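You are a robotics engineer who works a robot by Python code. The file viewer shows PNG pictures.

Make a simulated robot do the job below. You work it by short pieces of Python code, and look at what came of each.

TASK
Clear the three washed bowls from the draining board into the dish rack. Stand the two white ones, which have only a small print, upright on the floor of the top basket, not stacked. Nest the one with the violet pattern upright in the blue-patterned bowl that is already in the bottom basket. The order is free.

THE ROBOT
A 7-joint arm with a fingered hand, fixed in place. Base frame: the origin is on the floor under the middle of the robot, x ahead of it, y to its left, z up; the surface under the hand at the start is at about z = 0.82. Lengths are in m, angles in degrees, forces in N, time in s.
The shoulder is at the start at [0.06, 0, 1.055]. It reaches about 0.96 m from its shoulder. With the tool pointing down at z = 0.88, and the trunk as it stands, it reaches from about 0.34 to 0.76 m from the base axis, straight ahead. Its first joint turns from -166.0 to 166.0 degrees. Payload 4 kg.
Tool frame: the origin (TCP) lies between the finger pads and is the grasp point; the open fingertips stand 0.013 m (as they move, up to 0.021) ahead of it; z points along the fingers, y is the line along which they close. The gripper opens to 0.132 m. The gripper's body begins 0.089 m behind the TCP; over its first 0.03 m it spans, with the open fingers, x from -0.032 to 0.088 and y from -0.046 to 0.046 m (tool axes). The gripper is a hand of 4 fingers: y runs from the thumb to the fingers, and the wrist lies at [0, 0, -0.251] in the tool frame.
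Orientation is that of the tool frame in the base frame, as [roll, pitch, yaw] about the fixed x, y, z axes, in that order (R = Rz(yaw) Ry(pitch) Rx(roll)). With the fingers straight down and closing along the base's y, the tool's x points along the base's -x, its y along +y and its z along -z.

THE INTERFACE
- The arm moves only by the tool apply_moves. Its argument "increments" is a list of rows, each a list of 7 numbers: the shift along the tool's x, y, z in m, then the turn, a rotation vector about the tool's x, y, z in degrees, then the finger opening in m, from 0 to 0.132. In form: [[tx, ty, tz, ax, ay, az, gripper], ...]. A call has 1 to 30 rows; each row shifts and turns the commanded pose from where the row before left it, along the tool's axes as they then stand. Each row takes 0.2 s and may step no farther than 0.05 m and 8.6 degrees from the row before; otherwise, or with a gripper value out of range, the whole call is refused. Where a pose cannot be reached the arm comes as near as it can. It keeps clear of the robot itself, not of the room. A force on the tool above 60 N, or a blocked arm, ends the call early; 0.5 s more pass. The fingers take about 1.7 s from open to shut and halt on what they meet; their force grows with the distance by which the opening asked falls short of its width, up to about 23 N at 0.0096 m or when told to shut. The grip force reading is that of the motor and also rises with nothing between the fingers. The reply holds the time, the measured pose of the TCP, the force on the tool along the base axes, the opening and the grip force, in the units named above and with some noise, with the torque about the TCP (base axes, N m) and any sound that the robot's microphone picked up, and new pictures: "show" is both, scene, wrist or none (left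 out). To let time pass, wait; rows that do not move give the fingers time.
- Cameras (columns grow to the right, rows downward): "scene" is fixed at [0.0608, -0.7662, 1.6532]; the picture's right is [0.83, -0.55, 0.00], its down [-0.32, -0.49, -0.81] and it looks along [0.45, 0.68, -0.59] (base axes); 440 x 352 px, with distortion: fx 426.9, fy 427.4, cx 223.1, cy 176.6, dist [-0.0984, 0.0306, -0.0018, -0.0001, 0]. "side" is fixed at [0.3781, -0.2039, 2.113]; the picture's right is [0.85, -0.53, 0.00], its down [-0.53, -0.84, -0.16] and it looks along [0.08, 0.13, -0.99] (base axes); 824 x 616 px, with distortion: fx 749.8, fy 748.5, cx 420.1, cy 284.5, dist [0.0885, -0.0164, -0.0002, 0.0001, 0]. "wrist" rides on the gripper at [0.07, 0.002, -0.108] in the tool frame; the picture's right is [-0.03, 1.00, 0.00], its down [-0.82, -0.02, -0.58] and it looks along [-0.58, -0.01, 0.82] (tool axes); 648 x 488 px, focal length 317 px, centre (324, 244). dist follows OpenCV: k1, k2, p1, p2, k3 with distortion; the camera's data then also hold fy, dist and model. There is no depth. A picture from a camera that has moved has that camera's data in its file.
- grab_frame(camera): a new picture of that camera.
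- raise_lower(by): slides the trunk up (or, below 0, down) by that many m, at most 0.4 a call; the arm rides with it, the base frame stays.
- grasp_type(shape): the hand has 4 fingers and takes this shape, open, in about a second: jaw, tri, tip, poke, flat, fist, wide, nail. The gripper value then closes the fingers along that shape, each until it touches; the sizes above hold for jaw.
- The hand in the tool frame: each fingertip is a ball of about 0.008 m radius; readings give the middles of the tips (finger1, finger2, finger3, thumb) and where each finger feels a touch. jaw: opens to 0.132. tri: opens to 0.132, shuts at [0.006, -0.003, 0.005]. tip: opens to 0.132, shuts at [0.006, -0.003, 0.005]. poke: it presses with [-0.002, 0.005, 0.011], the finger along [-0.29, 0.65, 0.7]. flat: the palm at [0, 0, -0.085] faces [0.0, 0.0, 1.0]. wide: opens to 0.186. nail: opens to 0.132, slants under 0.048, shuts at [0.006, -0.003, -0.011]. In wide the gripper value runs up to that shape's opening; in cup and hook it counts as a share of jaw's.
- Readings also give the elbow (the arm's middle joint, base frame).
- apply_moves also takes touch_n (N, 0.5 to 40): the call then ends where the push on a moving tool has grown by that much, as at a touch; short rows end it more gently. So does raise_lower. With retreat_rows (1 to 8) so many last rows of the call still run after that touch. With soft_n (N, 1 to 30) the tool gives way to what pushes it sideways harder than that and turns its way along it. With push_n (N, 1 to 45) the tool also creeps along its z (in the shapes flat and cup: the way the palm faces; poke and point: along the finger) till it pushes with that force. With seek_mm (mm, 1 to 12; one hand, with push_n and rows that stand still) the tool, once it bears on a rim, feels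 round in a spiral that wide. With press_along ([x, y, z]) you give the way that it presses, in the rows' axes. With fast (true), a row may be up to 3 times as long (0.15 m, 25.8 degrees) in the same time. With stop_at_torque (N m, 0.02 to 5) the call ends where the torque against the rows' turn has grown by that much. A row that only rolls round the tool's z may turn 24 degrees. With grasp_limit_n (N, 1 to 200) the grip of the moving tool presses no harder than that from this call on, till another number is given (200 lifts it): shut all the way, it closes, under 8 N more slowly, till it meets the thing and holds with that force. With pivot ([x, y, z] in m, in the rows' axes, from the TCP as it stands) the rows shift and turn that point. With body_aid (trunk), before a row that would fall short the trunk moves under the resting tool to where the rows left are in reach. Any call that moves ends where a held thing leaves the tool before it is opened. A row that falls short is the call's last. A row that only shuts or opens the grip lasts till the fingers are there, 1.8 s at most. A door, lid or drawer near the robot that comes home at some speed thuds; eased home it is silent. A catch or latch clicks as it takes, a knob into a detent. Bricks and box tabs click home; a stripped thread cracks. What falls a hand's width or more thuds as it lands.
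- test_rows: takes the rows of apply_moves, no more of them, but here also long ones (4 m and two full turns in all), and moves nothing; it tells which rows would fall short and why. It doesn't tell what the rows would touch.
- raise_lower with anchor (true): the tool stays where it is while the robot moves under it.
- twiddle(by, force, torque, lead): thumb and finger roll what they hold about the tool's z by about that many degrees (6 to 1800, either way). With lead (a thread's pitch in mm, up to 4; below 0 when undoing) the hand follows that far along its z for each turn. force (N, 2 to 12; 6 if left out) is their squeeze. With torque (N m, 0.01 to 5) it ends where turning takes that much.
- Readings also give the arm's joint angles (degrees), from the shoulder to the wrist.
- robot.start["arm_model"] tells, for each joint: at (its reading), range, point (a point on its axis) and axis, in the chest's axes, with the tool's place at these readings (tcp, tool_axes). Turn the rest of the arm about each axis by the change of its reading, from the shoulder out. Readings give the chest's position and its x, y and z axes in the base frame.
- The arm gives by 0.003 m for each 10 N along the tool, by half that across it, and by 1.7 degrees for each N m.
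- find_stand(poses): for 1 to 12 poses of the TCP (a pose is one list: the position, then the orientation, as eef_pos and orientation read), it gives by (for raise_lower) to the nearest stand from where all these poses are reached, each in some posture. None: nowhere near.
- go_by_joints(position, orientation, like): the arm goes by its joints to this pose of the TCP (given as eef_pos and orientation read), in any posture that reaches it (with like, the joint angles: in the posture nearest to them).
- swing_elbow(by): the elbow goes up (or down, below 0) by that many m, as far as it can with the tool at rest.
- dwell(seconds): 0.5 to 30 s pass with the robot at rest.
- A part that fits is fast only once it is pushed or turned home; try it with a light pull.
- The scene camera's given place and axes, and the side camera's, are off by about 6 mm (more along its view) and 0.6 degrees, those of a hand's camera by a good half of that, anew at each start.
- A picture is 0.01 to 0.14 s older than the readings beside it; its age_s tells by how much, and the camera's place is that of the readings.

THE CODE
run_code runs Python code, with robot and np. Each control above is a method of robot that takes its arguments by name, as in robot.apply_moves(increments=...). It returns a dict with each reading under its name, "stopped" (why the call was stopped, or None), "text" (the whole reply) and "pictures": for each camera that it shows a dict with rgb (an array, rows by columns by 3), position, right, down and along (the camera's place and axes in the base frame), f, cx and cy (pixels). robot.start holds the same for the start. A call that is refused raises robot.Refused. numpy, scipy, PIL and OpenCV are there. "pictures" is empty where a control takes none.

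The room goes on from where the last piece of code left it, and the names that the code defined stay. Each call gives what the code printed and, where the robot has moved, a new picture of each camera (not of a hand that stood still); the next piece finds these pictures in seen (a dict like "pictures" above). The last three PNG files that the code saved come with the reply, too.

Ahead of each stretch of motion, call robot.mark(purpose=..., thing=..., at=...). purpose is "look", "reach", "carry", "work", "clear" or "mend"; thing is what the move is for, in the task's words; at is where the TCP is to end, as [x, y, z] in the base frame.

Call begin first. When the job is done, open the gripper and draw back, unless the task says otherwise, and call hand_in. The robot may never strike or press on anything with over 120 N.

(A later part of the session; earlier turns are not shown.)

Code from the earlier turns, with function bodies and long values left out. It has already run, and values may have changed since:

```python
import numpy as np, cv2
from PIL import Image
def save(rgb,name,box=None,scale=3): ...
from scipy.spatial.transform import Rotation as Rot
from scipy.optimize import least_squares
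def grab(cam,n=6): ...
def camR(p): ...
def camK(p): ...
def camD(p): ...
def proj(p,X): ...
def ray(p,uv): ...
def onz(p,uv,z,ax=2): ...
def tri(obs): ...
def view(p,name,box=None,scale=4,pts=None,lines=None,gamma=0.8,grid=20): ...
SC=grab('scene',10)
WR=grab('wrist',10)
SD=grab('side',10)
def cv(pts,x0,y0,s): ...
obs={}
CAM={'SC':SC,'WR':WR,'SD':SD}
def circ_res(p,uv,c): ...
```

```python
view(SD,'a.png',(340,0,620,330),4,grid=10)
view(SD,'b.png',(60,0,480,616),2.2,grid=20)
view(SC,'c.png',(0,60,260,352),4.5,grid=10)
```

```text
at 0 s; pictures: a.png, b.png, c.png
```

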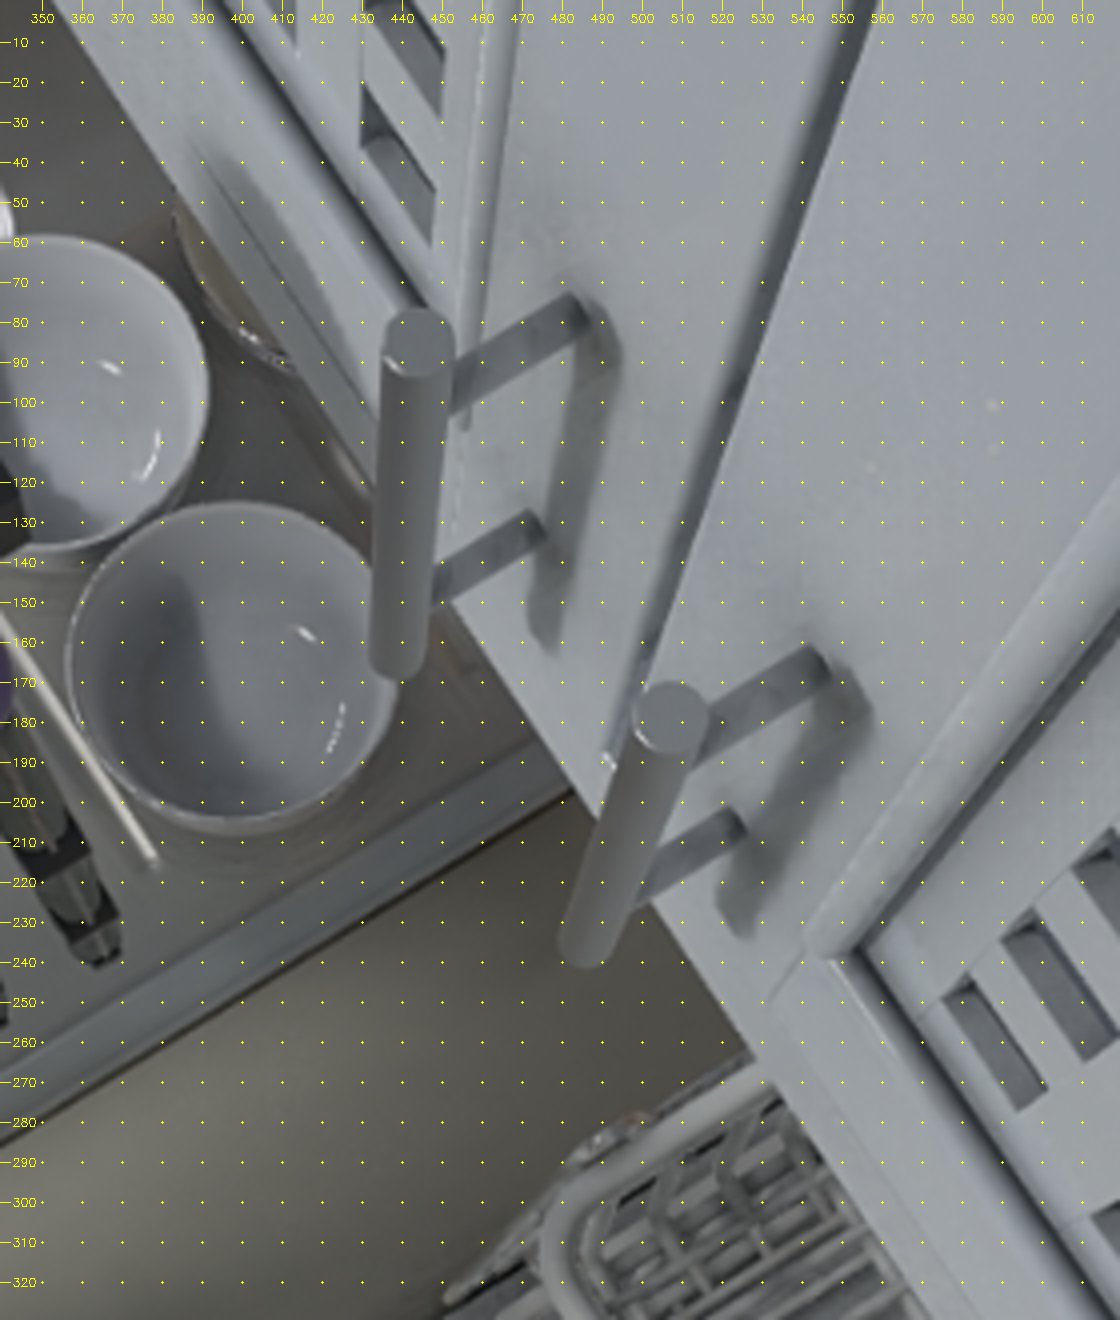

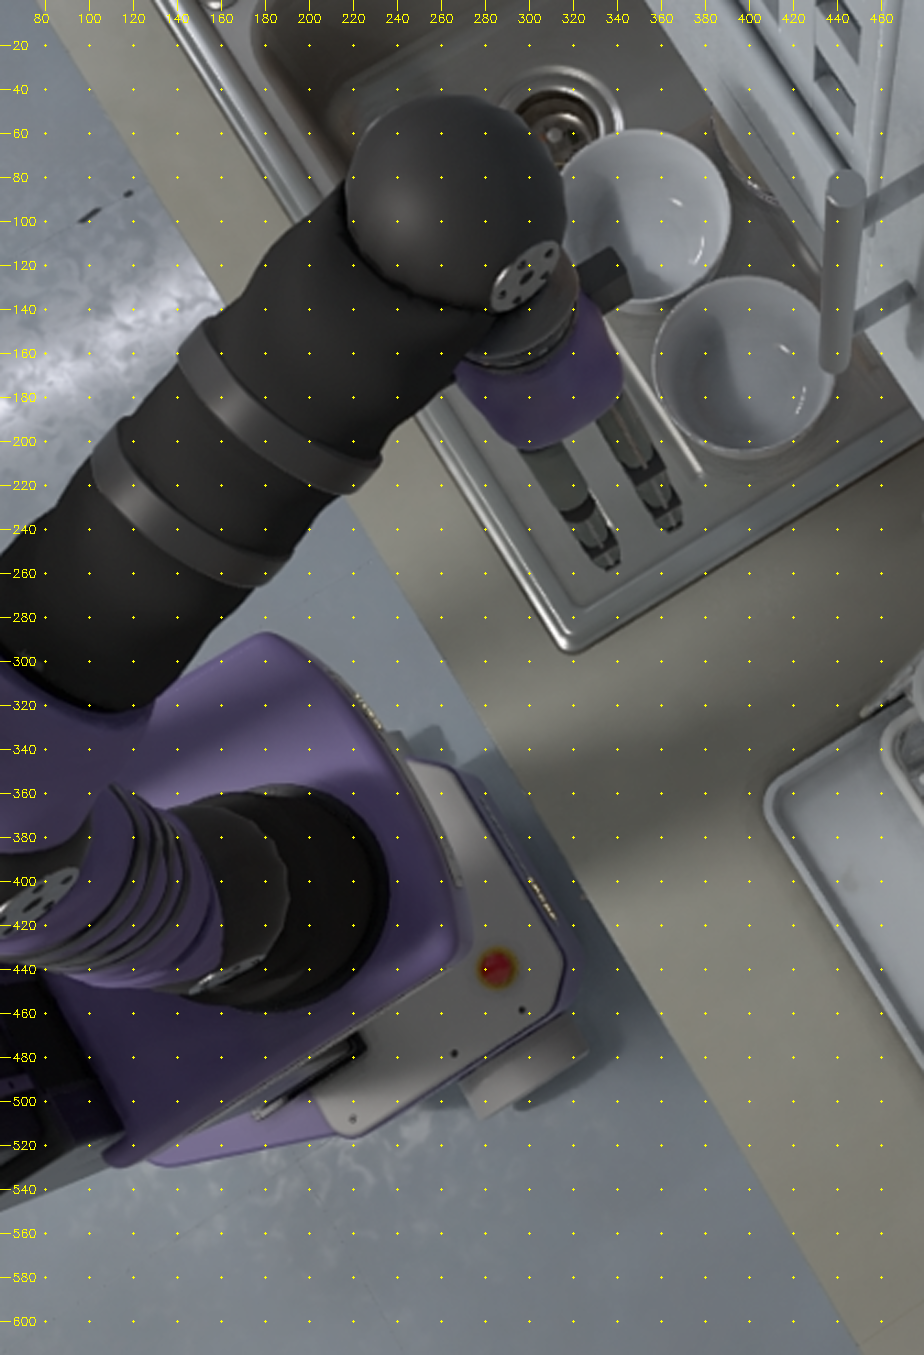

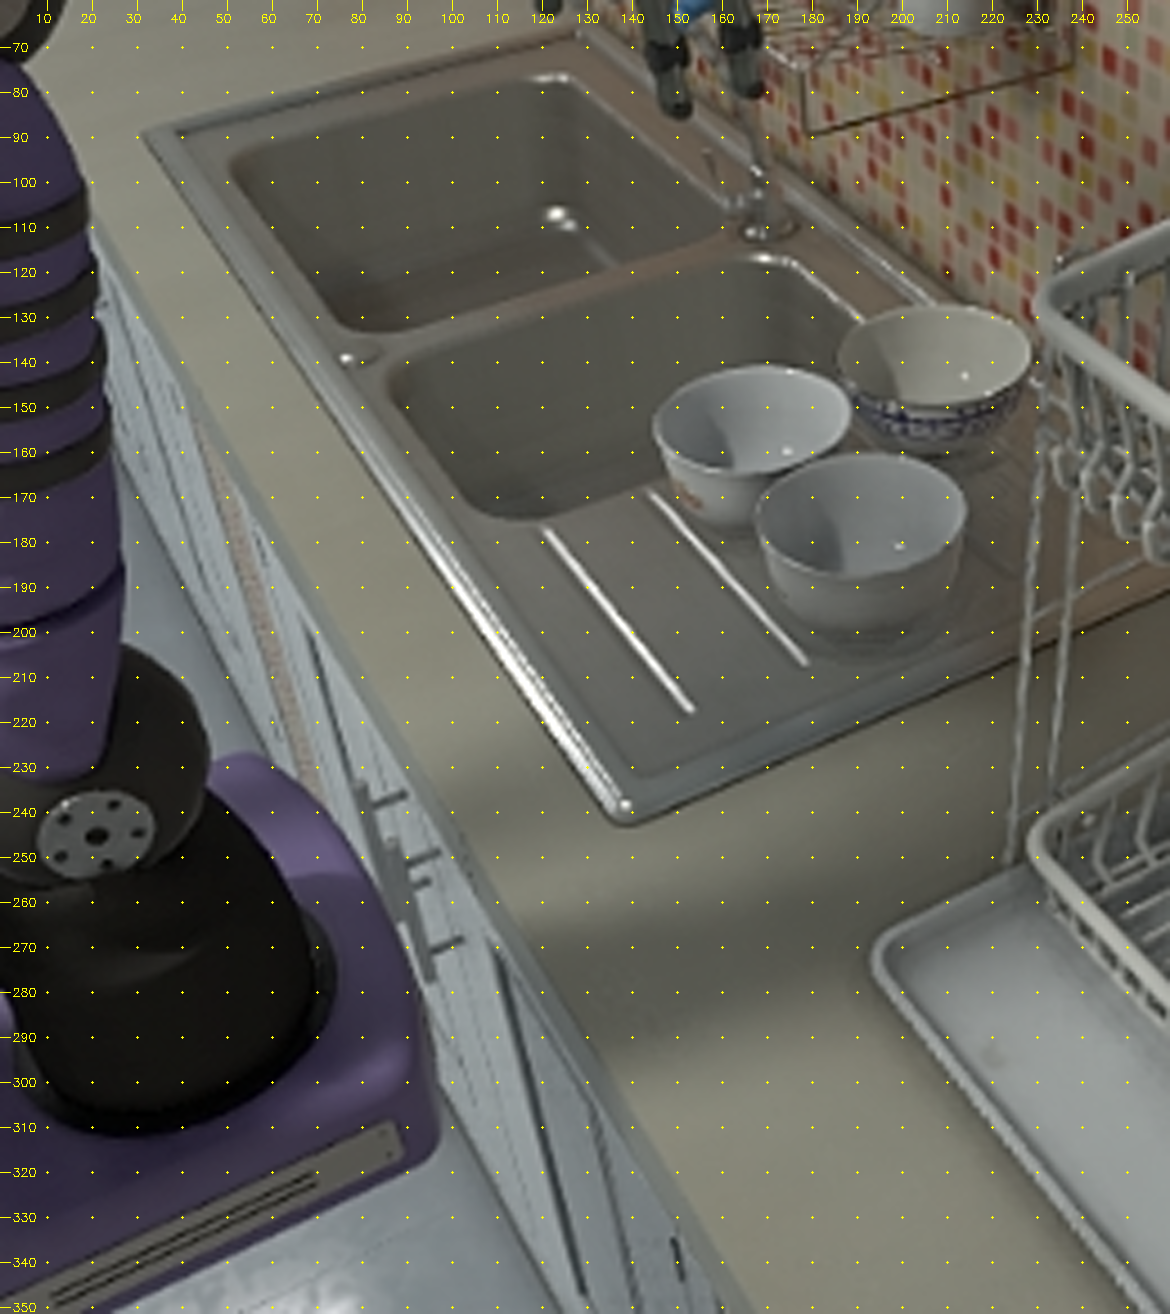

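```python
obs['U']=[('SC',cv([(472,395),(500,335),(560,295),(620,285),(700,300),(770,350),(808,430),(790,495),(740,532),(670,545),(590,532),(520,490),(485,445)],185,190,5)),
('SD',cv([(475,485),(520,440),(590,416),(640,418),(775,605),(755,675),(700,725),(630,742),(560,727),(500,690),(457,600)],395,240,3.3)),
('WR',cv([(147,590),(170,520),(240,487),(330,492),(410,525),(165,665),(210,735),(255,775)],0,50,4.5))]
Ly={ # lines along y
'topfront':([('SC',cv([(130,508),(400,690),(700,910),(980,1130)],220,55,6)),('SD',cv([(310,318),(490,595),(700,915),(900,1210)],395,240,3.3))],(.5,1.25)),
'botfront':([('SC',cv([(250,335),(450,548),(690,795)],185,190,5)),('SD',cv([(245,375),(450,697),(670,1040)],395,240,3.3)),('WR',cv([(20,405),(420,398),(820,391)],0,50,4.5))],(.5,.9)),
'tray':([('SC',cv([(70,445),(200,615),(345,800)],185,190,5)),('SD',cv([(65,450),(250,758),(440,1065)],395,240,3.3)),('WR',cv([(20,87),(420,80),(820,72)],0,50,4.5))],(.4,.84)),
'cup':([('SC',cv([(452,0),(800,142),(1210,310),(1350,368)],100,0,4)),('SD',cv([(55,0),(300,372),(452,600),(660,908),(935,1318)],340,0,4))],(.55,1.45)),
'counter':([('SC',cv([(95,225),(400,745),(755,1312)],0,60,4.5)),('SD',cv([(38,0),(222,300),(352,510),(590,905),(862,1353)],60,0,2.2))],(.26,.82)),
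}
PT={'stain':[('WR',cv([(685,152)],0,50,4.5)),('SD',cv([(170,525)],395,240,3.3)),('SC',cv([(178,522)],185,190,5))],
'foot':[('SC',cv([(197,305)],185,190,5)),('WR',cv([(1012,372)],0,50,4.5)),('SD',cv([(190,277)],395,240,3.3))],
'ridge2':[('SC',cv([(492,975)],130,110,10)),('WR',cv([(215,96)],320,110,6)),('SD',cv([(472,1055)],300,40,6))],
'sinkc':[('SC',cv([(622,823)],0,60,4.5)),('SD',cv([(570,653)],60,0,2.2)),('WR',cv([(628,20)],0,0,2))],
}
KN=[('SC',cv([(87,238)],100,0,4),[0.3885,0.140,1.2965]),('SC',cv([(200,329)],100,0,4),[0.3886,-0.007,1.297]),('SC',cv([(262,312)],100,0,4),[0.4246,-0.0075,1.2965]),
('SD',cv([(605,555)],60,0,2.2),[0.3886,-0.007,1.297]),('SD',cv([(670,517)],60,0,2.2),[0.4246,-0.0075,1.2965])]
def adj(p,d):
    q=dict(p);R=Rot.from_rotvec(d[3:6]).as_matrix();q['position']=p['position']+d[:3]
    for k in('right','down','along'): q[k]=R@p[k]
    return q
def circ(c,n=60):
    t=np.linspace(0,2*np.pi,n); return np.c_[c[0]+c[3]*np.cos(t),c[1]+c[3]*np.sin(t),np.full(n,c[2])]
def circ_px(p,uv,c):
    X=onz(p,uv,c[2]); d=X[:,:2]-c[:2]; Y=np.c_[c[:2]+c[3]*d/np.linalg.norm(d,axis=1)[:,None],X[:,2]]
    T=Y+1e-3*np.c_[-d[:,1],d[:,0],0*d[:,0]]; a=proj(p,Y);t=proj(p,T)-a;t/=np.linalg.norm(t,axis=1)[:,None]
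    e=uv-a; return e[:,0]*t[:,1]-e[:,1]*t[:,0]
def line_px(p,uv,X0,d):
    n=np.cross(X0-p['position'],d);n/=np.linalg.norm(n); return ray(p,uv)@n*p['f']
names=['SC','WR','SD']
x0=np.r_[np.zeros(18),0,[.555,.152,.913,.07,.547,.292,.915,.07,.698,.295,.917,.072,.6,-.3,.93,.08],np.concatenate([v[1] for v in Ly.values()]),np.concatenate([tri([(CAM[n],uv[0]) for n,uv in o])[0] for o in PT.values()])]
def unpack(x):
    C={n:adj(CAM[n],x[6*i:6*i+6]) for i,n in enumerate(names)};yaw=x[18];i=19
    B={};L={};Q={}
    for k in obs: B[k]=x[i:i+4];i+=4
    for k in Ly: L[k]=x[i:i+2];i+=2
    for k in PT: Q[k]=x[i:i+3];i+=3
    return C,yaw,B,L,Q
def res(x):
    C,yaw,B,L,Q=unpack(x);r=[]
    for i,n in enumerate(names):
        k=.6 if n=='WR' else 1
        r+= [x[6*i:6*i+3]/(.005*k),x[6*i+3:6*i+6]/np.radians(.4*k)]
    for k,o in obs.items():
        for n,uv in o: r.append(circ_px(C[n],uv,B[k])/.7)
    d=np.array([-np.sin(yaw),np.cos(yaw),0])
    for k,(o,_) in Ly.items():
        for n,uv in o: r.append(line_px(C[n],uv,np.array([L[k][0],0,L[k][1]]),d)/.7)
    for k,o in PT.items():
        for n,uv in o: r.append((proj(C[n],Q[k])-uv).ravel()/1.0)
    for n,uv,X in KN: r.append((proj(C[n],X)-uv).ravel()/1.2)
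    return np.concatenate(r)
sol=least_squares(res,x0,loss='soft_l1',x_scale=.01)
C,yaw,BW,LN,QP=unpack(sol.x)
np.set_printoptions(precision=4,suppress=True,linewidth=150)
print(np.std(sol.fun),np.degrees(yaw));print(sol.x[:18].reshape(3,6)*[1000,1000,1000,57.3,57.3,57.3]);print(BW);print(LN);print(QP)
print(sol.fun[-34:].round(1))
```

```text
0.7048045606450279 0.038386820086548305
[[ 2.1417  2.3082 -0.4932 -0.2584  0.3125 -0.3108]
 [ 3.0175  3.1926 -4.9947  0.0312  0.1239  0.1444]
 [-0.0409 -0.0926  3.164   0.2787 -0.0361 -0.1227]]
{'A': array([0.561 , 0.16  , 0.8979, 0.0707]), 'B': array([0.5557, 0.3045, 0.8965, 0.0706]), 'V': array([0.7091, 0.3054, 0.8986, 0.0742]), 'U': array([ 0.5826, -0.345 ,  0.9214,  0.0759])}
{'topfront': array([0.4908, 1.2201]), 'botfront': array([0.4905, 0.8735]), 'tray': array([0.3927, 0.8345]), 'cup': array([0.5308, 1.4397]), 'counter': array([0.2412, 0.811 ])}
{'stain': array([ 0.4199, -0.2148,  0.8215]), 'foot': array([ 0.4995, -0.1099,  0.8297]), 'ridge2': array([0.4942, 0.1235, 0.8211]), 'sinkc': array([0.3277, 0.0561, 0.8182])}
[ 0.3  0.3 -0.3  0.8  0.2 -0.3 -0.4  1.  -0.8  0.3 -0.2 -1.2  0.1  0.  -0.7 -0.6  0.  -1.2 -0.   0.5 -1.1 -0.8 -0.8  0.3  0.4  1.   0.2 -0.1  0.5
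  0.3  0.3 -0.8 -1.1 -0. ]
at 0 s; pictures: none, as the robot has not moved
```

```python
sc,wr,sd=C['SC'],C['WR'],C['SD']
# top rim corners
print('top rim pts',onz(sc,cv([(130,400),(400,268),(680,125),(800,130),(1100,268),(1310,370),(1190,1165),(1300,1075)],220,55,6),1.22))
print('side',onz(sd,cv([(320,178),(440,105),(1130,1220)],395,240,3.3),1.22))
print('bottom rim',onz(sc,cv([(260,250),(480,120),(1080,760),(1200,640)],185,190,5),.8735), onz(wr,cv([(930,540),(1020,1080),(850,1132)],0,50,4.5),.8735))
# hook tips: match by order
hs=cv([(95,632),(135,662),(175,700),(215,735),(258,768),(302,805),(347,842),(393,882),(443,922),(497,965),(548,1008),(603,1055),(662,1100),(722,1152),(785,1205),(850,1262)],220,55,6)
hd=cv([(283,375),(315,425),(347,476),(380,525),(413,577),(445,627),(480,680),(514,732),(548,785),(583,837),(618,890),(653,945),(688,1000),(725,1053),(762,1110),(798,1168)],395,240,3.3)
for a,b in list(zip(hs,hd))[::3]: print(tri([(sc,a),(sd,b)]))
# fingers in the tool frame
def pose(r): 
    return np.array(r['eef_pos']),Rot.from_euler('xyz',r['orientation'],degrees=True).as_matrix()
p0,R0=pose(robot.start)
wt=dict(WR);wt['position']=R0.T@(WR['position']-p0)
for k in('right','down','along'): wt[k]=R0.T@WR[k]
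print(wt['position'],camR(wt))
print('tips',proj(wt,robot.start['fingertips'])*2)
print('discs',onz(wt,cv([(1115,368),(1195,490),(168,388)],0,0,2),.028,0),onz(wt,cv([(1025,553),(265,565)],0,0,2),-.008,0))
view(SC,'a.png',(80,0,190,100),11,grid=10)
view(SD,'b.png',(200,30,390,270),5,grid=10)
view(WR,'c.png',(440,140,648,488),3.5,grid=10,gamma=.55)
```

```text
top rim pts [[ 0.5286 -0.1335  1.22  ]
 [ 0.6745 -0.1068  1.22  ]
 [ 0.8656 -0.0676  1.22  ]
 [ 0.9058 -0.0994  1.22  ]
 [ 0.9045 -0.2555  1.22  ]
 [ 0.901  -0.3514  1.22  ]
 [ 0.5223 -0.5715  1.22  ]
 [ 0.5713 -0.5685  1.22  ]]
side [[ 0.522  -0.1345  1.22  ]
 [ 0.574  -0.1353  1.22  ]
 [ 0.5557 -0.5721  1.22  ]]
bottom rim [[ 0.5276 -0.1282  0.8735]
 [ 0.6868 -0.1136  0.8735]
 [ 0.6351 -0.5631  0.8735]
 [ 0.7264 -0.556   0.8735]] [[ 0.5504 -0.1397  0.8735]
 [ 0.837  -0.1619  0.8735]
 [ 0.8716 -0.2579  0.8735]]
(array([ 0.4765, -0.187 ,  1.1727]), [array([-0.2, -0. ]), array([0.3, 0. ])])
(array([ 0.4766, -0.2535,  1.1707]), [array([-0.1, -0. ]), array([0.2, 0. ])])
(array([ 0.4761, -0.3202,  1.1718]), [array([ 0.1, -0. ]), array([-0.1, -0. ])])
(array([ 0.4766, -0.3864,  1.171 ]), [array([ 0.1, -0. ]), array([-0.2, -0. ])])
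(array([ 0.4763, -0.4524,  1.1713]), [array([ 0.2, -0. ]), array([-0.3, -0.1])])
(array([ 0.4768, -0.5195,  1.1683]), [array([ 0.3, -0. ]), array([-0.4, -0.1])])
[ 0.068   0.0019 -0.1086] [[-0.0256  0.9997 -0.0017]
 [-0.8169 -0.0219 -0.5765]
 [-0.5764 -0.0133  0.8171]]
tips [[1029.0235  348.8779]
 [ 977.2651  506.9176]
 [ 320.6049  515.5552]
 [ 261.786   369.32  ]]
discs [[ 0.028   0.0679 -0.0245]
 [ 0.028   0.0584 -0.0544]
 [ 0.028  -0.0699 -0.0235]] [[-0.008   0.067  -0.0233]
 [-0.008  -0.0696 -0.0223]]
at 0 s; pictures: a.png, b.png, c.png
```

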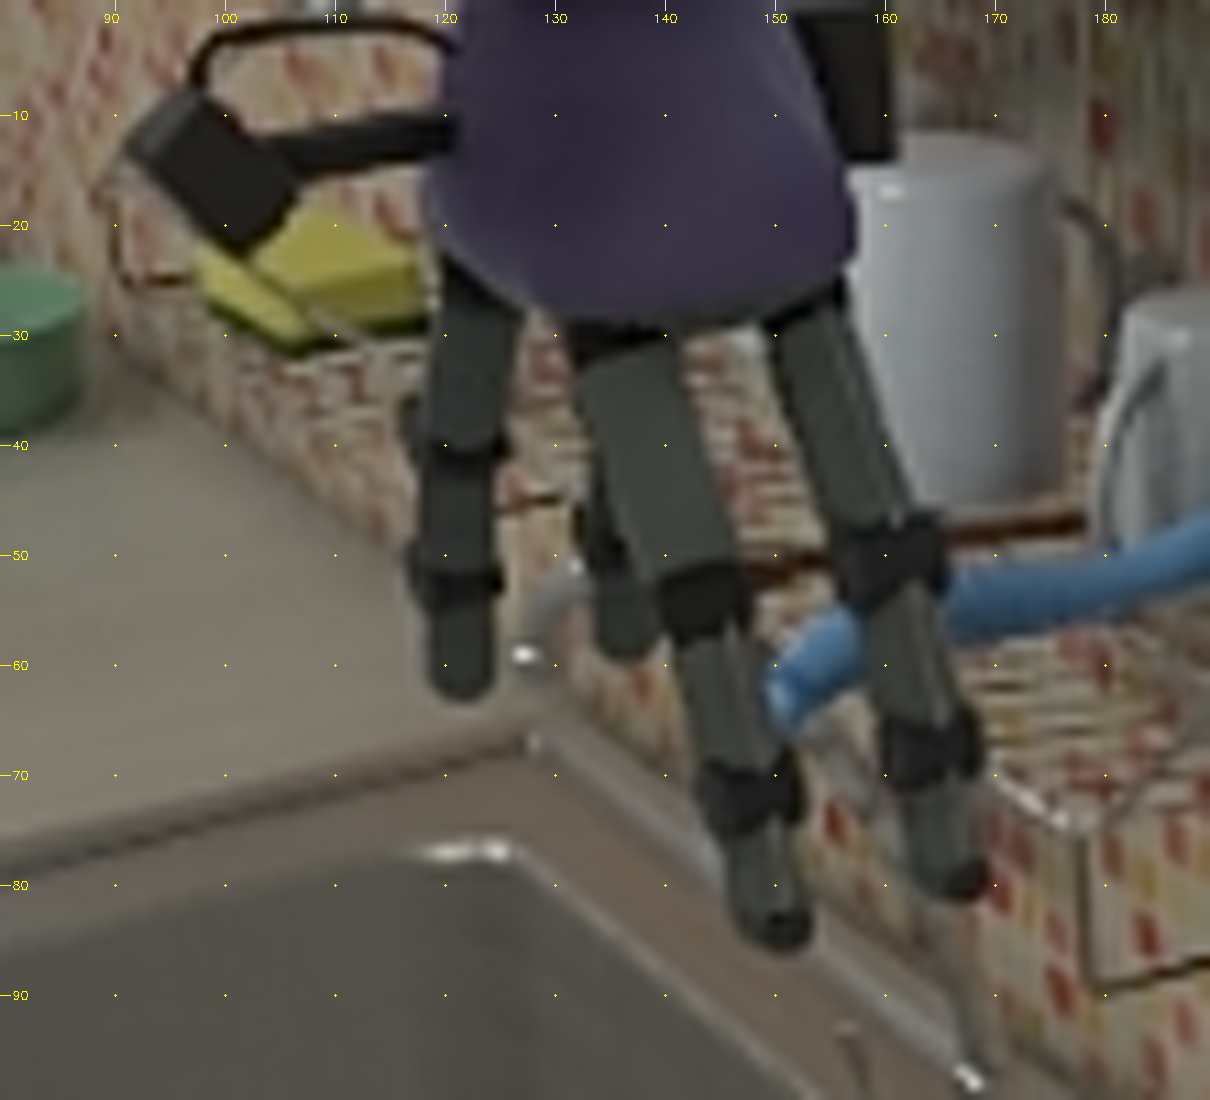

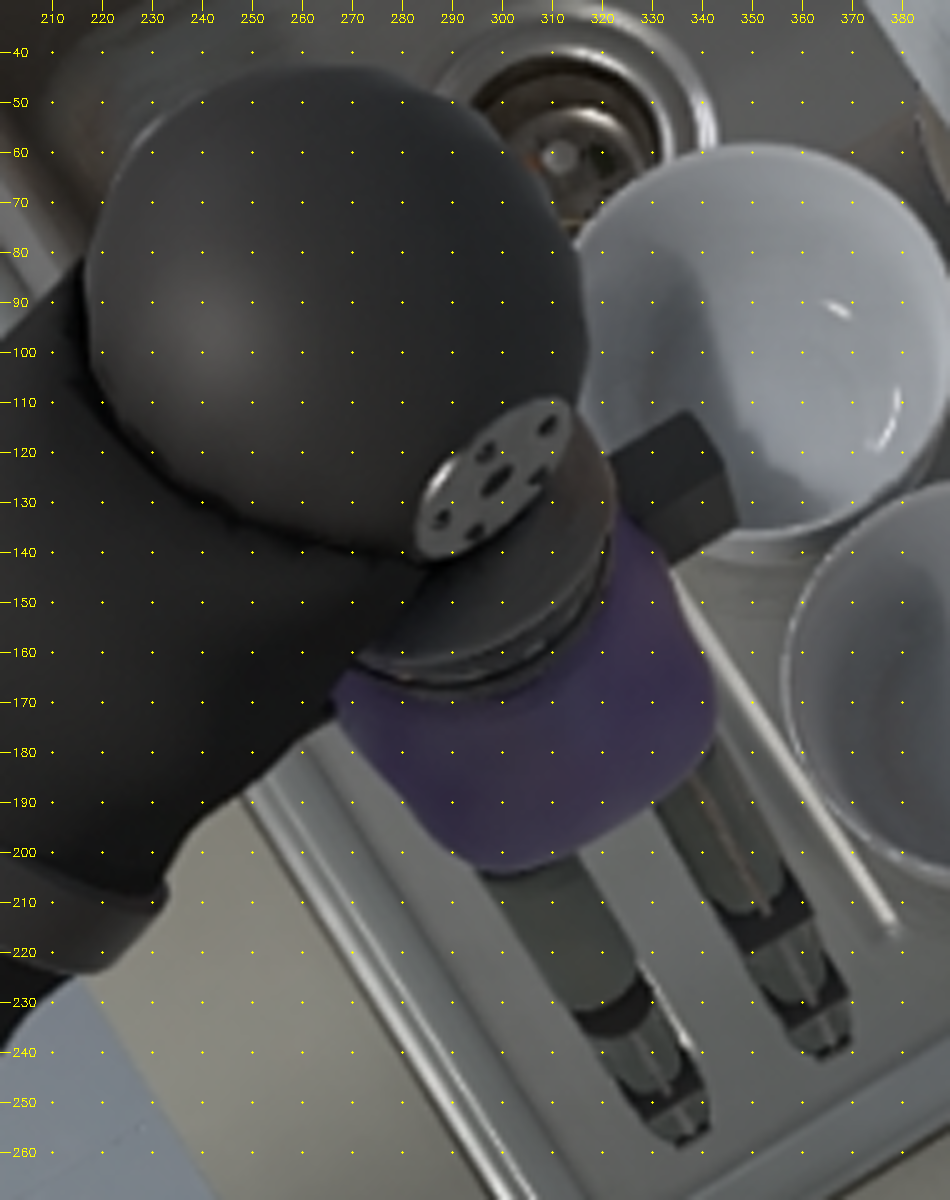

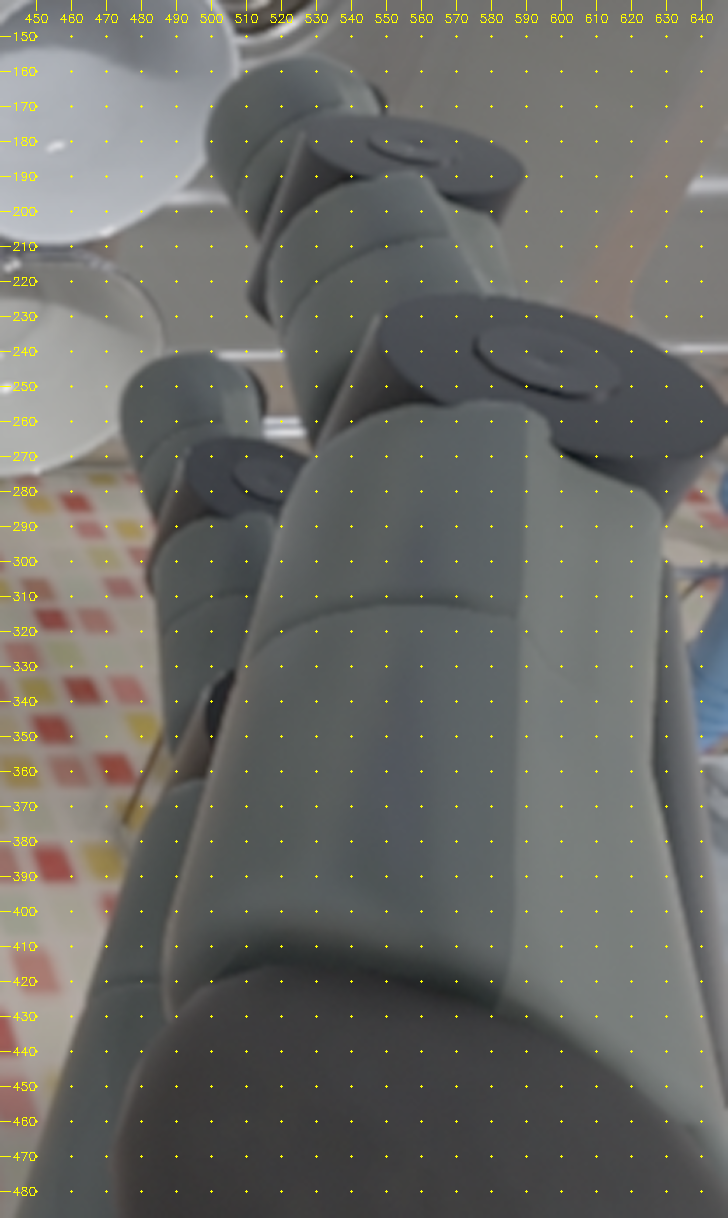

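```python
print('top left rim',onz(sc,cv([(130,400),(400,268),(680,125)],220,55,6),-.135,1))
print('top floor left edge wire (y=-.165?)')
for y in(-.155,-.165,-.175): print(onz(sc,cv([(270,565),(470,485),(670,408)],220,55,6),y,1))
print('bottom left rim',onz(sc,cv([(260,250),(480,120)],185,190,5),-.135,1),onz(wr,cv([(930,540),(975,810),(1020,1080)],0,50,4.5),-.135,1))
# floor wires of the top basket in scene: direction from vanishing geometry
W=[[(345,598),(700,445)],[(470,722),(880,545)],[(665,865),(1070,655)],[(800,950),(1180,720)],[(985,1070),(1310,870)]]
for w in W:
    d=ray(sc,cv(w,220,55,6));n=np.cross(d[0],d[1]);print('slope',np.degrees(np.arctan(-n[0]/n[2])))
view(sc,'a.png',(290,110,440,280),8,grid=10)
view(sd,'b.png',(460,260,700,540),4.6,grid=10)
```

```text
top left rim [[ 0.5275 -0.135   1.2211]
 [ 0.6482 -0.135   1.2386]
 [ 0.788  -0.135   1.2619]]
top floor left edge wire (y=-.165?)
[[ 0.5785 -0.155   1.1459]
 [ 0.6763 -0.155   1.1476]
 [ 0.7847 -0.155   1.1479]]
[[ 0.57   -0.165   1.1543]
 [ 0.6662 -0.165   1.1559]
 [ 0.7729 -0.165   1.1562]]
[[ 0.5615 -0.175   1.1626]
 [ 0.6561 -0.175   1.1642]
 [ 0.761  -0.175   1.1645]]
bottom left rim [[ 0.5227 -0.135   0.8818]
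 [ 0.6662 -0.135   0.8992]] [[ 0.5458 -0.135   0.8853]
 [ 0.6536 -0.135   0.908 ]
 [ 0.78   -0.135   0.9347]]
slope 1.834662878862061
slope -0.5632799625934848
slope 0.7855924765173918
slope 3.345158932452184
slope -0.15032664971993098
at 0 s; pictures: a.png, b.png
```

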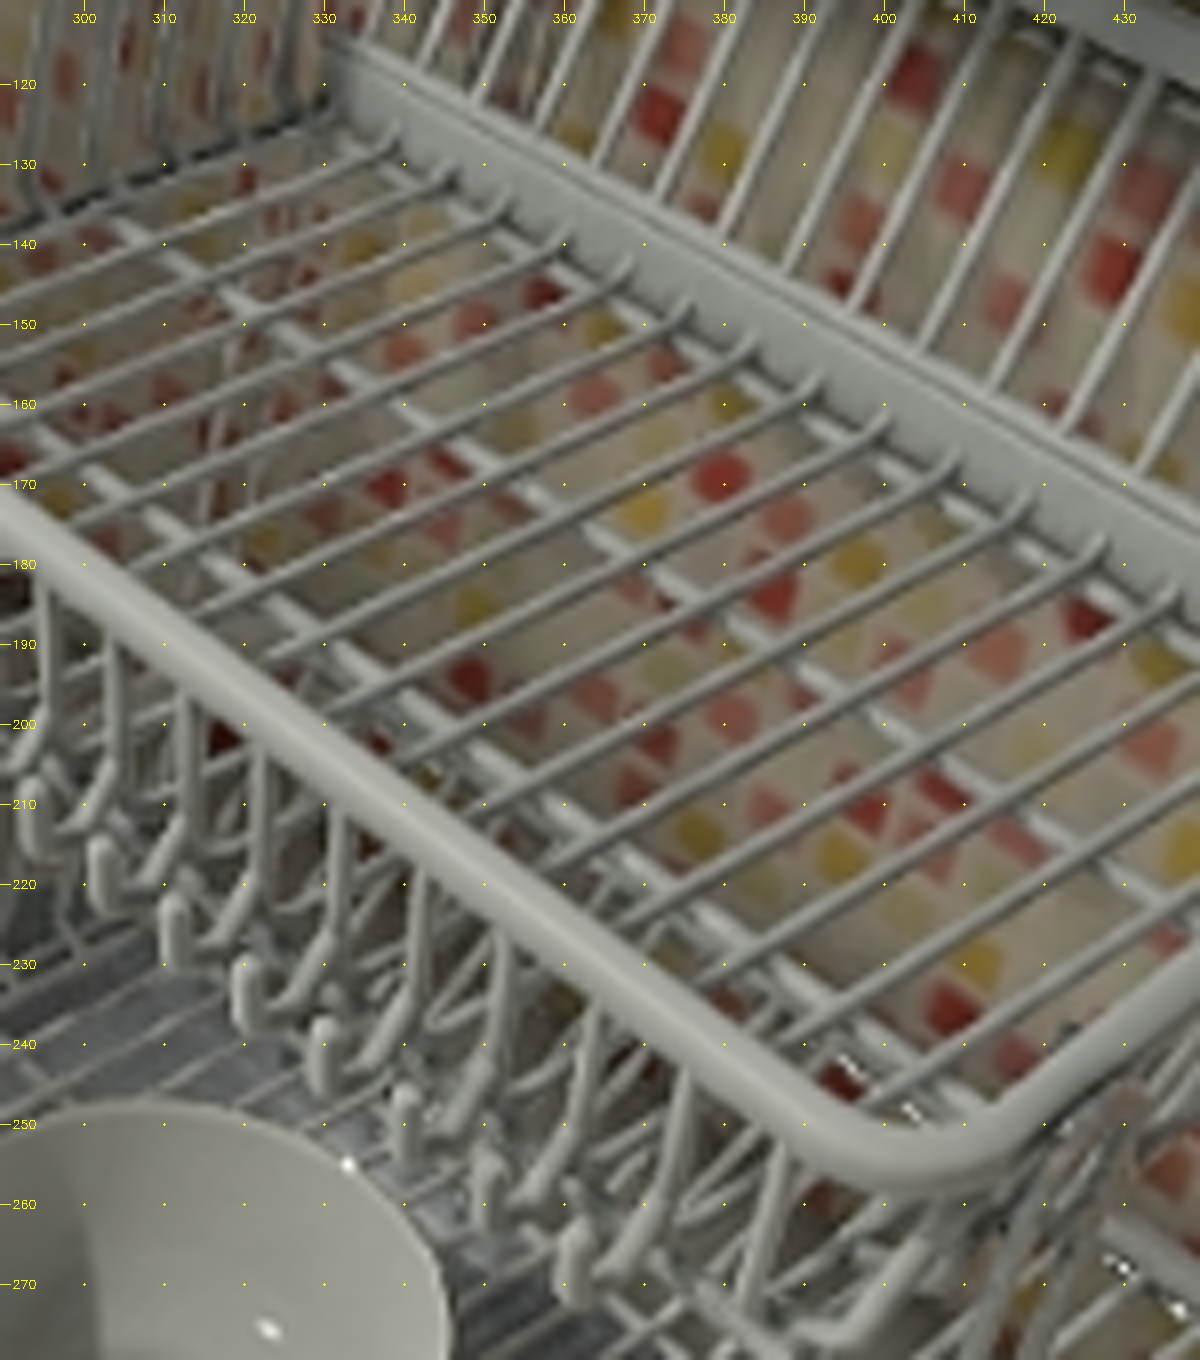

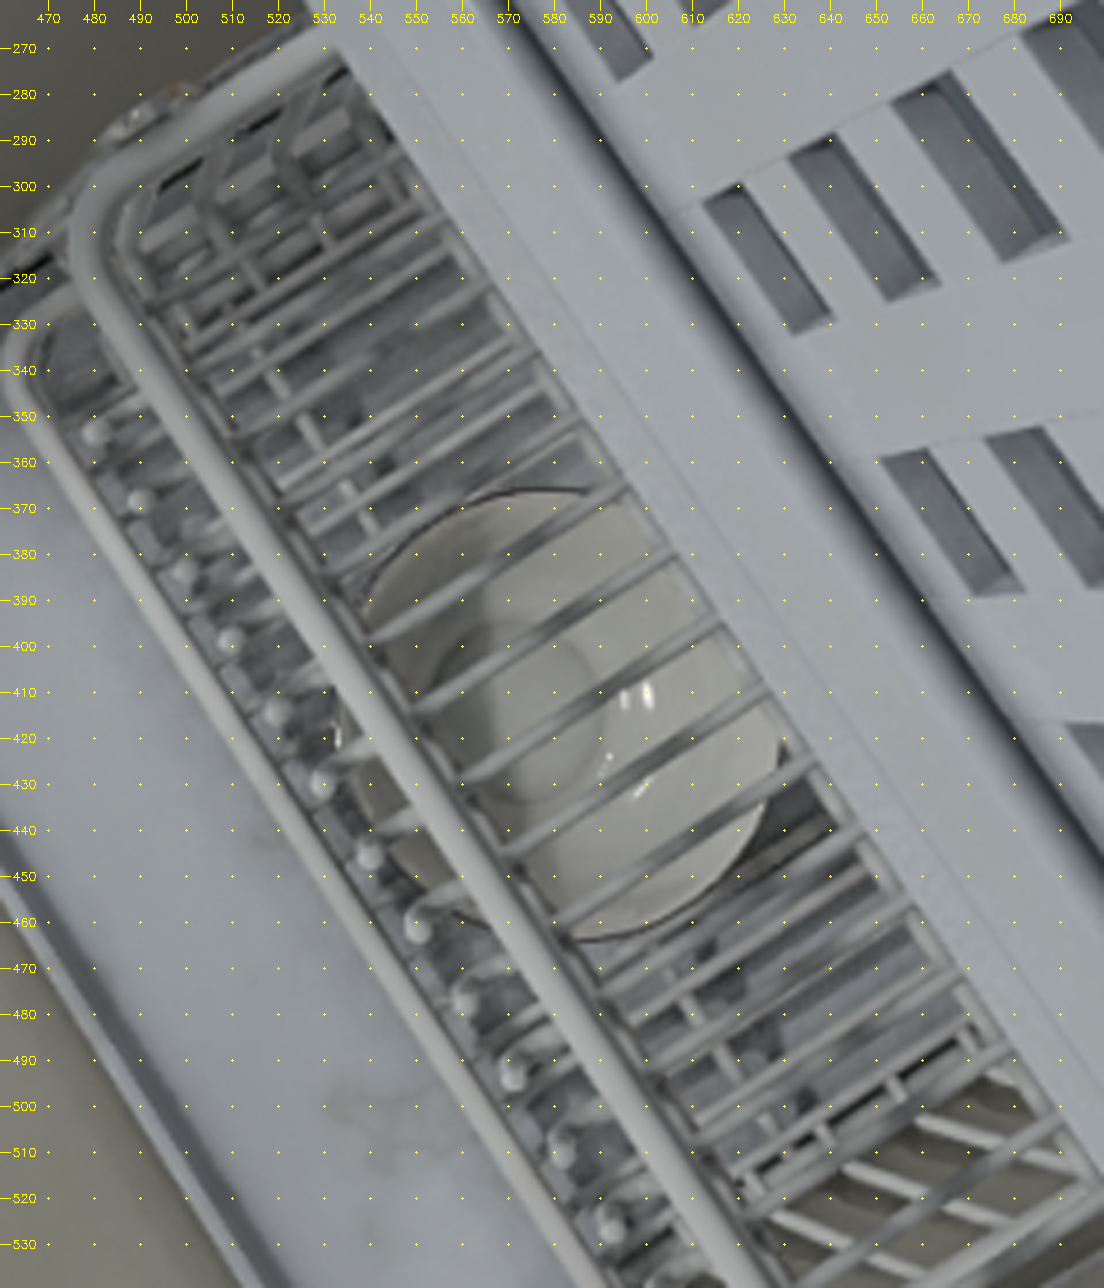

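```python
def fit_line(o,g):
    r=least_squares(lambda v:np.concatenate([line_px(p,uv,np.array([v[0],0,v[1]]),np.array([0,1.,0])) for p,uv in o]),g);return r.x,r.fun.round(1)
print('cross wire',fit_line([(sc,cv([(40,440),(350,655),(700,915),(850,1015)],290,110,8)),(sd,cv([(510,290),(650,525),(800,755),(965,1000)],460,260,4.6))],[.58,1.15]))
ws=cv([(385,150),(440,180),(495,213),(555,246),(615,277),(675,318),(735,355),(805,393),(870,432),(940,472),(1010,517),(1085,562),(1160,605)],290,110,8)
for z in(1.14,1.15,1.16): X=onz(sc,ws,z);print(z,X[:,0].mean(),(X[0,1]-X[-1,1])/12,X[0,1])
X=onz(sd,cv([(470,585),(510,660),(560,727),(610,795),(660,865)],460,260,4.6),1.153);print(X)
sil={'A':cv([(390,700),(405,770),(440,840),(500,885),(580,905),(680,895),(760,860),(815,790),(835,710)],130,110,10),
'B':cv([(165,495),(185,570),(220,630),(280,668),(340,672)],130,110,10),
'V':cv([(590,370),(640,445),(700,495),(770,510),(850,490),(920,440),(970,350)],130,110,10),
'U':cv([(485,460),(520,530),(580,575),(650,590),(720,572),(780,515)],185,190,5)}
from scipy.interpolate import splprep,splev
for k,s_ in sil.items():
    tck,u=splprep(s_.T,s=0,k=3);S=np.array(splev(np.linspace(0,1,200),tck)).T
    c=BW[k];out=[]
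    h=len(S)//2
    for part in (S[:h],S[h:]):
        print(k,[round(float(np.linalg.norm(onz(sc,part,c[2]-d)[:,:2]-c[:2],axis=1).min())*1000,1) for d in np.arange(.005,.081,.005)])
view(sc,'a.png',(130,110,250,220),10,grid=0,gamma=.6,pts=[circ(BW[k]) for k in 'ABV'])
view(sc,'b.png',(265,235,365,320),12,grid=0,gamma=.6,pts=[circ(BW['U'])])
```

```text
cross wire (array([0.5955, 1.1438]), array([-0.2,  0.4, -0.5,  0.3,  3. , -0.3, -1.3, -1.5]))
1.14 0.7883228265362945 0.022631535081183457 -0.17435062483194563
1.15 0.7741747574857295 0.022190122299164505 -0.18584922633097878
1.16 0.7600266884351642 0.02174870951714554 -0.19734782783001203
[[ 0.5421 -0.2767  1.153 ]
 [ 0.5398 -0.2993  1.153 ]
 [ 0.5411 -0.3214  1.153 ]
 [ 0.5422 -0.3434  1.153 ]
 [ 0.543  -0.3657  1.153 ]]
A [69.9, 68.8, 68.3, 68.0, 67.6, 67.2, 66.6, 65.8, 64.7, 63.2, 60.8, 55.1, 49.0, 43.0, 37.0, 31.0]
A [74.5, 71.8, 69.6, 68.1, 67.1, 66.7, 66.0, 64.9, 63.4, 61.5, 58.9, 54.1, 48.2, 42.2, 36.2, 30.1]
B [71.4, 70.0, 69.4, 69.1, 68.7, 68.2, 67.6, 66.7, 65.7, 64.2, 62.1, 60.2, 59.1, 58.8, 59.4, 60.8]
B [109.0, 103.1, 97.3, 91.7, 86.4, 81.3, 76.5, 72.1, 68.2, 64.9, 59.3, 52.8, 46.4, 40.2, 34.3, 28.8]
V [75.4, 71.5, 68.2, 65.8, 63.7, 61.5, 59.3, 56.9, 54.4, 51.6, 48.5, 44.9, 40.4, 33.1, 25.7, 18.3]
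V [75.2, 71.9, 69.5, 67.9, 66.7, 65.1, 63.0, 60.4, 57.2, 53.5, 49.2, 44.2, 38.5, 32.3, 25.5, 18.3]
U [76.4, 74.4, 72.5, 70.8, 69.4, 68.1, 66.8, 64.9, 62.6, 59.7, 56.4, 52.9, 49.1, 45.3, 41.5, 37.6]
U [76.8, 75.1, 73.7, 72.5, 71.5, 70.5, 69.0, 67.0, 64.5, 61.1, 57.3, 53.4, 49.5, 45.7, 41.8, 37.9]
at 0 s; pictures: a.png, b.png
```

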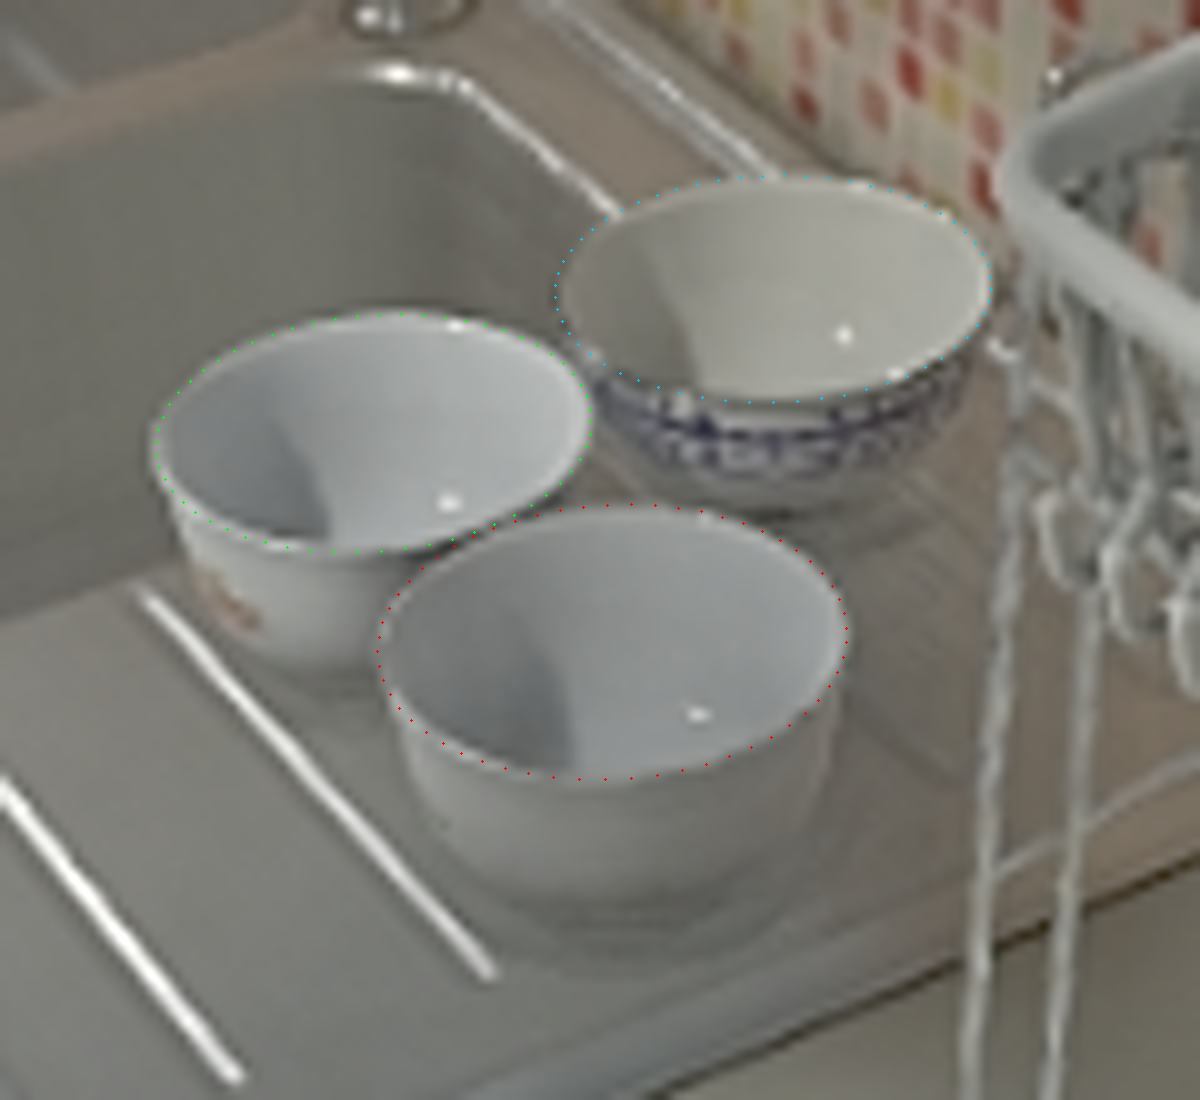

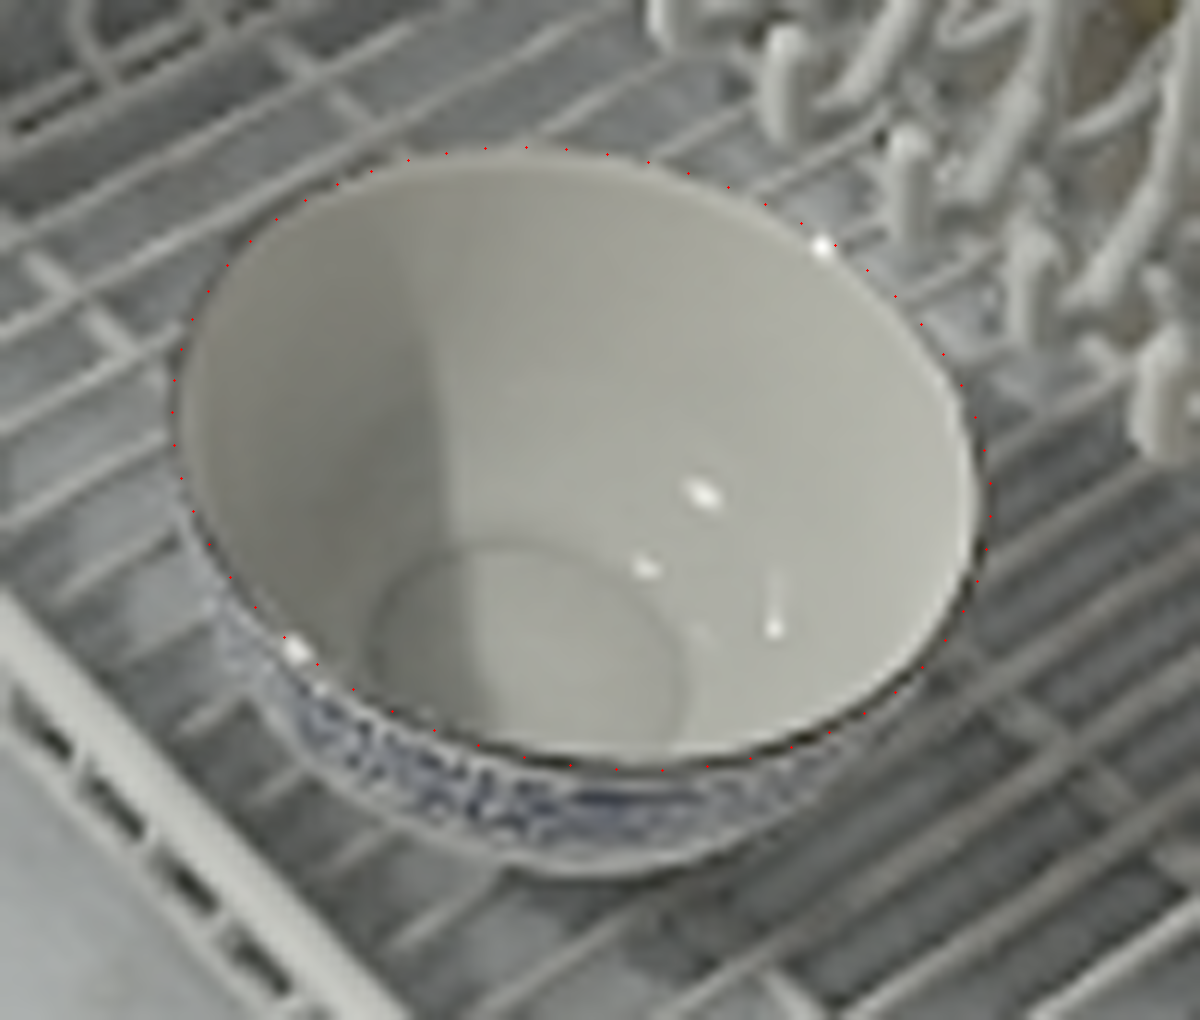

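```python
ft=np.array([[.018,.0738,.005],[-.018,.0738,.005],[-.018,-.0738,.005],[.018,-.0738,.005]])
bo=[cv([(207,140),(215,100),(245,70),(290,56),(340,66),(370,90),(210,175)],440,140,3.5),cv([(120,415),(128,380),(155,358),(200,352),(245,368),(122,445)],440,140,3.5),
cv([(780,960),(765,915),(730,890),(690,885),(640,897),(612,925),(775,995)],0,50,4.5),cv([(650,620),(640,570),(600,532),(540,517),(490,525),(450,545),(642,660)],0,50,4.5)]
def rb(q,r):
    return np.concatenate([np.linalg.norm(np.cross(ray(q,uv),c-q['position']),axis=1)-r for uv,c in zip(bo,ft)])
r=least_squares(lambda v:np.r_[rb(adj(wt,v[:6]),v[6])/.0003,v[3:6]/np.radians(.25)],np.r_[np.zeros(6),.008],x_scale=.01)
print(r.x[:3],np.degrees(r.x[3:6]),r.x[6],r.fun.round(1))
q=adj(wt,r.x[:6])
for w in(.008,.009,.010,.011):
    print(w,onz(q,cv([(412,153),(548,362)],440,140,3.5),.018+w,0)[:,1:].ravel(),onz(q,cv([(272,483)],440,140,3.5),-.018+w,0)[:,1:].ravel(),onz(q,cv([(372,642)],0,50,4.5),.018+w,0)[:,1:].ravel(),onz(q,cv([(585,1050)],0,50,4.5),-.018+w,0)[:,1:].ravel())
# joints from the scene/side cameras
for a,b in[((705,600),(612,1018)),((752,795),(662,1095)),((890,555),(765,920)),((932,745),(820,1015)),((770,910),(682,1125)),((950,860),(828,1038))]:
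    X,e=tri([(sc,cv([a],80,0,11)[0]),(sd,cv([b],200,30,5)[0])]);print(R0.T@(X-p0),e)
print('cam box',[R0.T@(onz(sc,cv([a],80,0,11),.0667,1)[0]-p0) for a in[(125,150),(190,92),(300,185),(240,255),(200,40),(370,22)]])
print('box back',R0.T@(onz(sd,cv([(685,412),(738,520),(675,565)],200,30,5),.0667,1)-p0).T)
```

```text
[-0.0017  0.0008  0.0053] [ 0.1052  0.2906 -0.1825] 0.007967567706033319 [-1.5  0.7  1.4  1.  -0.  -0.2 -0.2 -0.4  0.1 -0.6 -1.5 -0.1  2.4 -0.1  0.2 -0.3 -1.4 -1.2 -1.8  0.8 -1.2  1.2  1.9  0.9  0.2  0.8 -1.5  0.4  1.2
 -0.7]
0.008 [ 0.0704 -0.0165  0.0605 -0.047 ] [ 0.0701 -0.0172] [-0.0712 -0.0159] [-0.07   -0.0165]
0.009 [ 0.0687 -0.0187  0.0591 -0.0484] [ 0.0692 -0.0183] [-0.0693 -0.0181] [-0.0691 -0.0176]
0.01 [ 0.0671 -0.0208  0.0576 -0.0498] [ 0.0683 -0.0194] [-0.0675 -0.0203] [-0.0681 -0.0188]
0.011 [ 0.0654 -0.023   0.0562 -0.0512] [ 0.0674 -0.0205] [-0.0657 -0.0224] [-0.0672 -0.0199]
[ 0.0207 -0.0637 -0.051 ] [array([ 0.1, -0. ]), array([-0.2,  0.1])]
[ 0.0202 -0.0749 -0.0174] [array([ 0.2, -0. ]), array([-0.4,  0.1])]
[-0.0171 -0.0627 -0.0512] [array([ 0.2, -0. ]), array([-0.3,  0.1])]
[-0.0168 -0.0778 -0.0195] [array([ 0.9, -0. ]), array([-1.6,  0.2])]
[ 0.02   -0.0776  0.0042] [array([ 0.3, -0. ]), array([-0.6,  0.1])]
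[-0.0175 -0.0781  0.0034] [array([ 0.5, -0. ]), array([-0.9,  0.1])]
cam box [array([ 0.0936, -0.0002, -0.1294]), array([ 0.0805, -0.0002, -0.1371]), array([ 0.0631, -0.0002, -0.118 ]), array([ 0.076 , -0.0002, -0.1079]), array([ 0.0773, -0.0003, -0.1455]), array([ 0.0461, -0.0003, -0.1438])]
box back [[-0.0495 -0.0539 -0.0386]
 [-0.0003 -0.0002 -0.0002]
 [-0.1519 -0.0905 -0.087 ]]
at 0 s; pictures: none, as the robot has not moved
```

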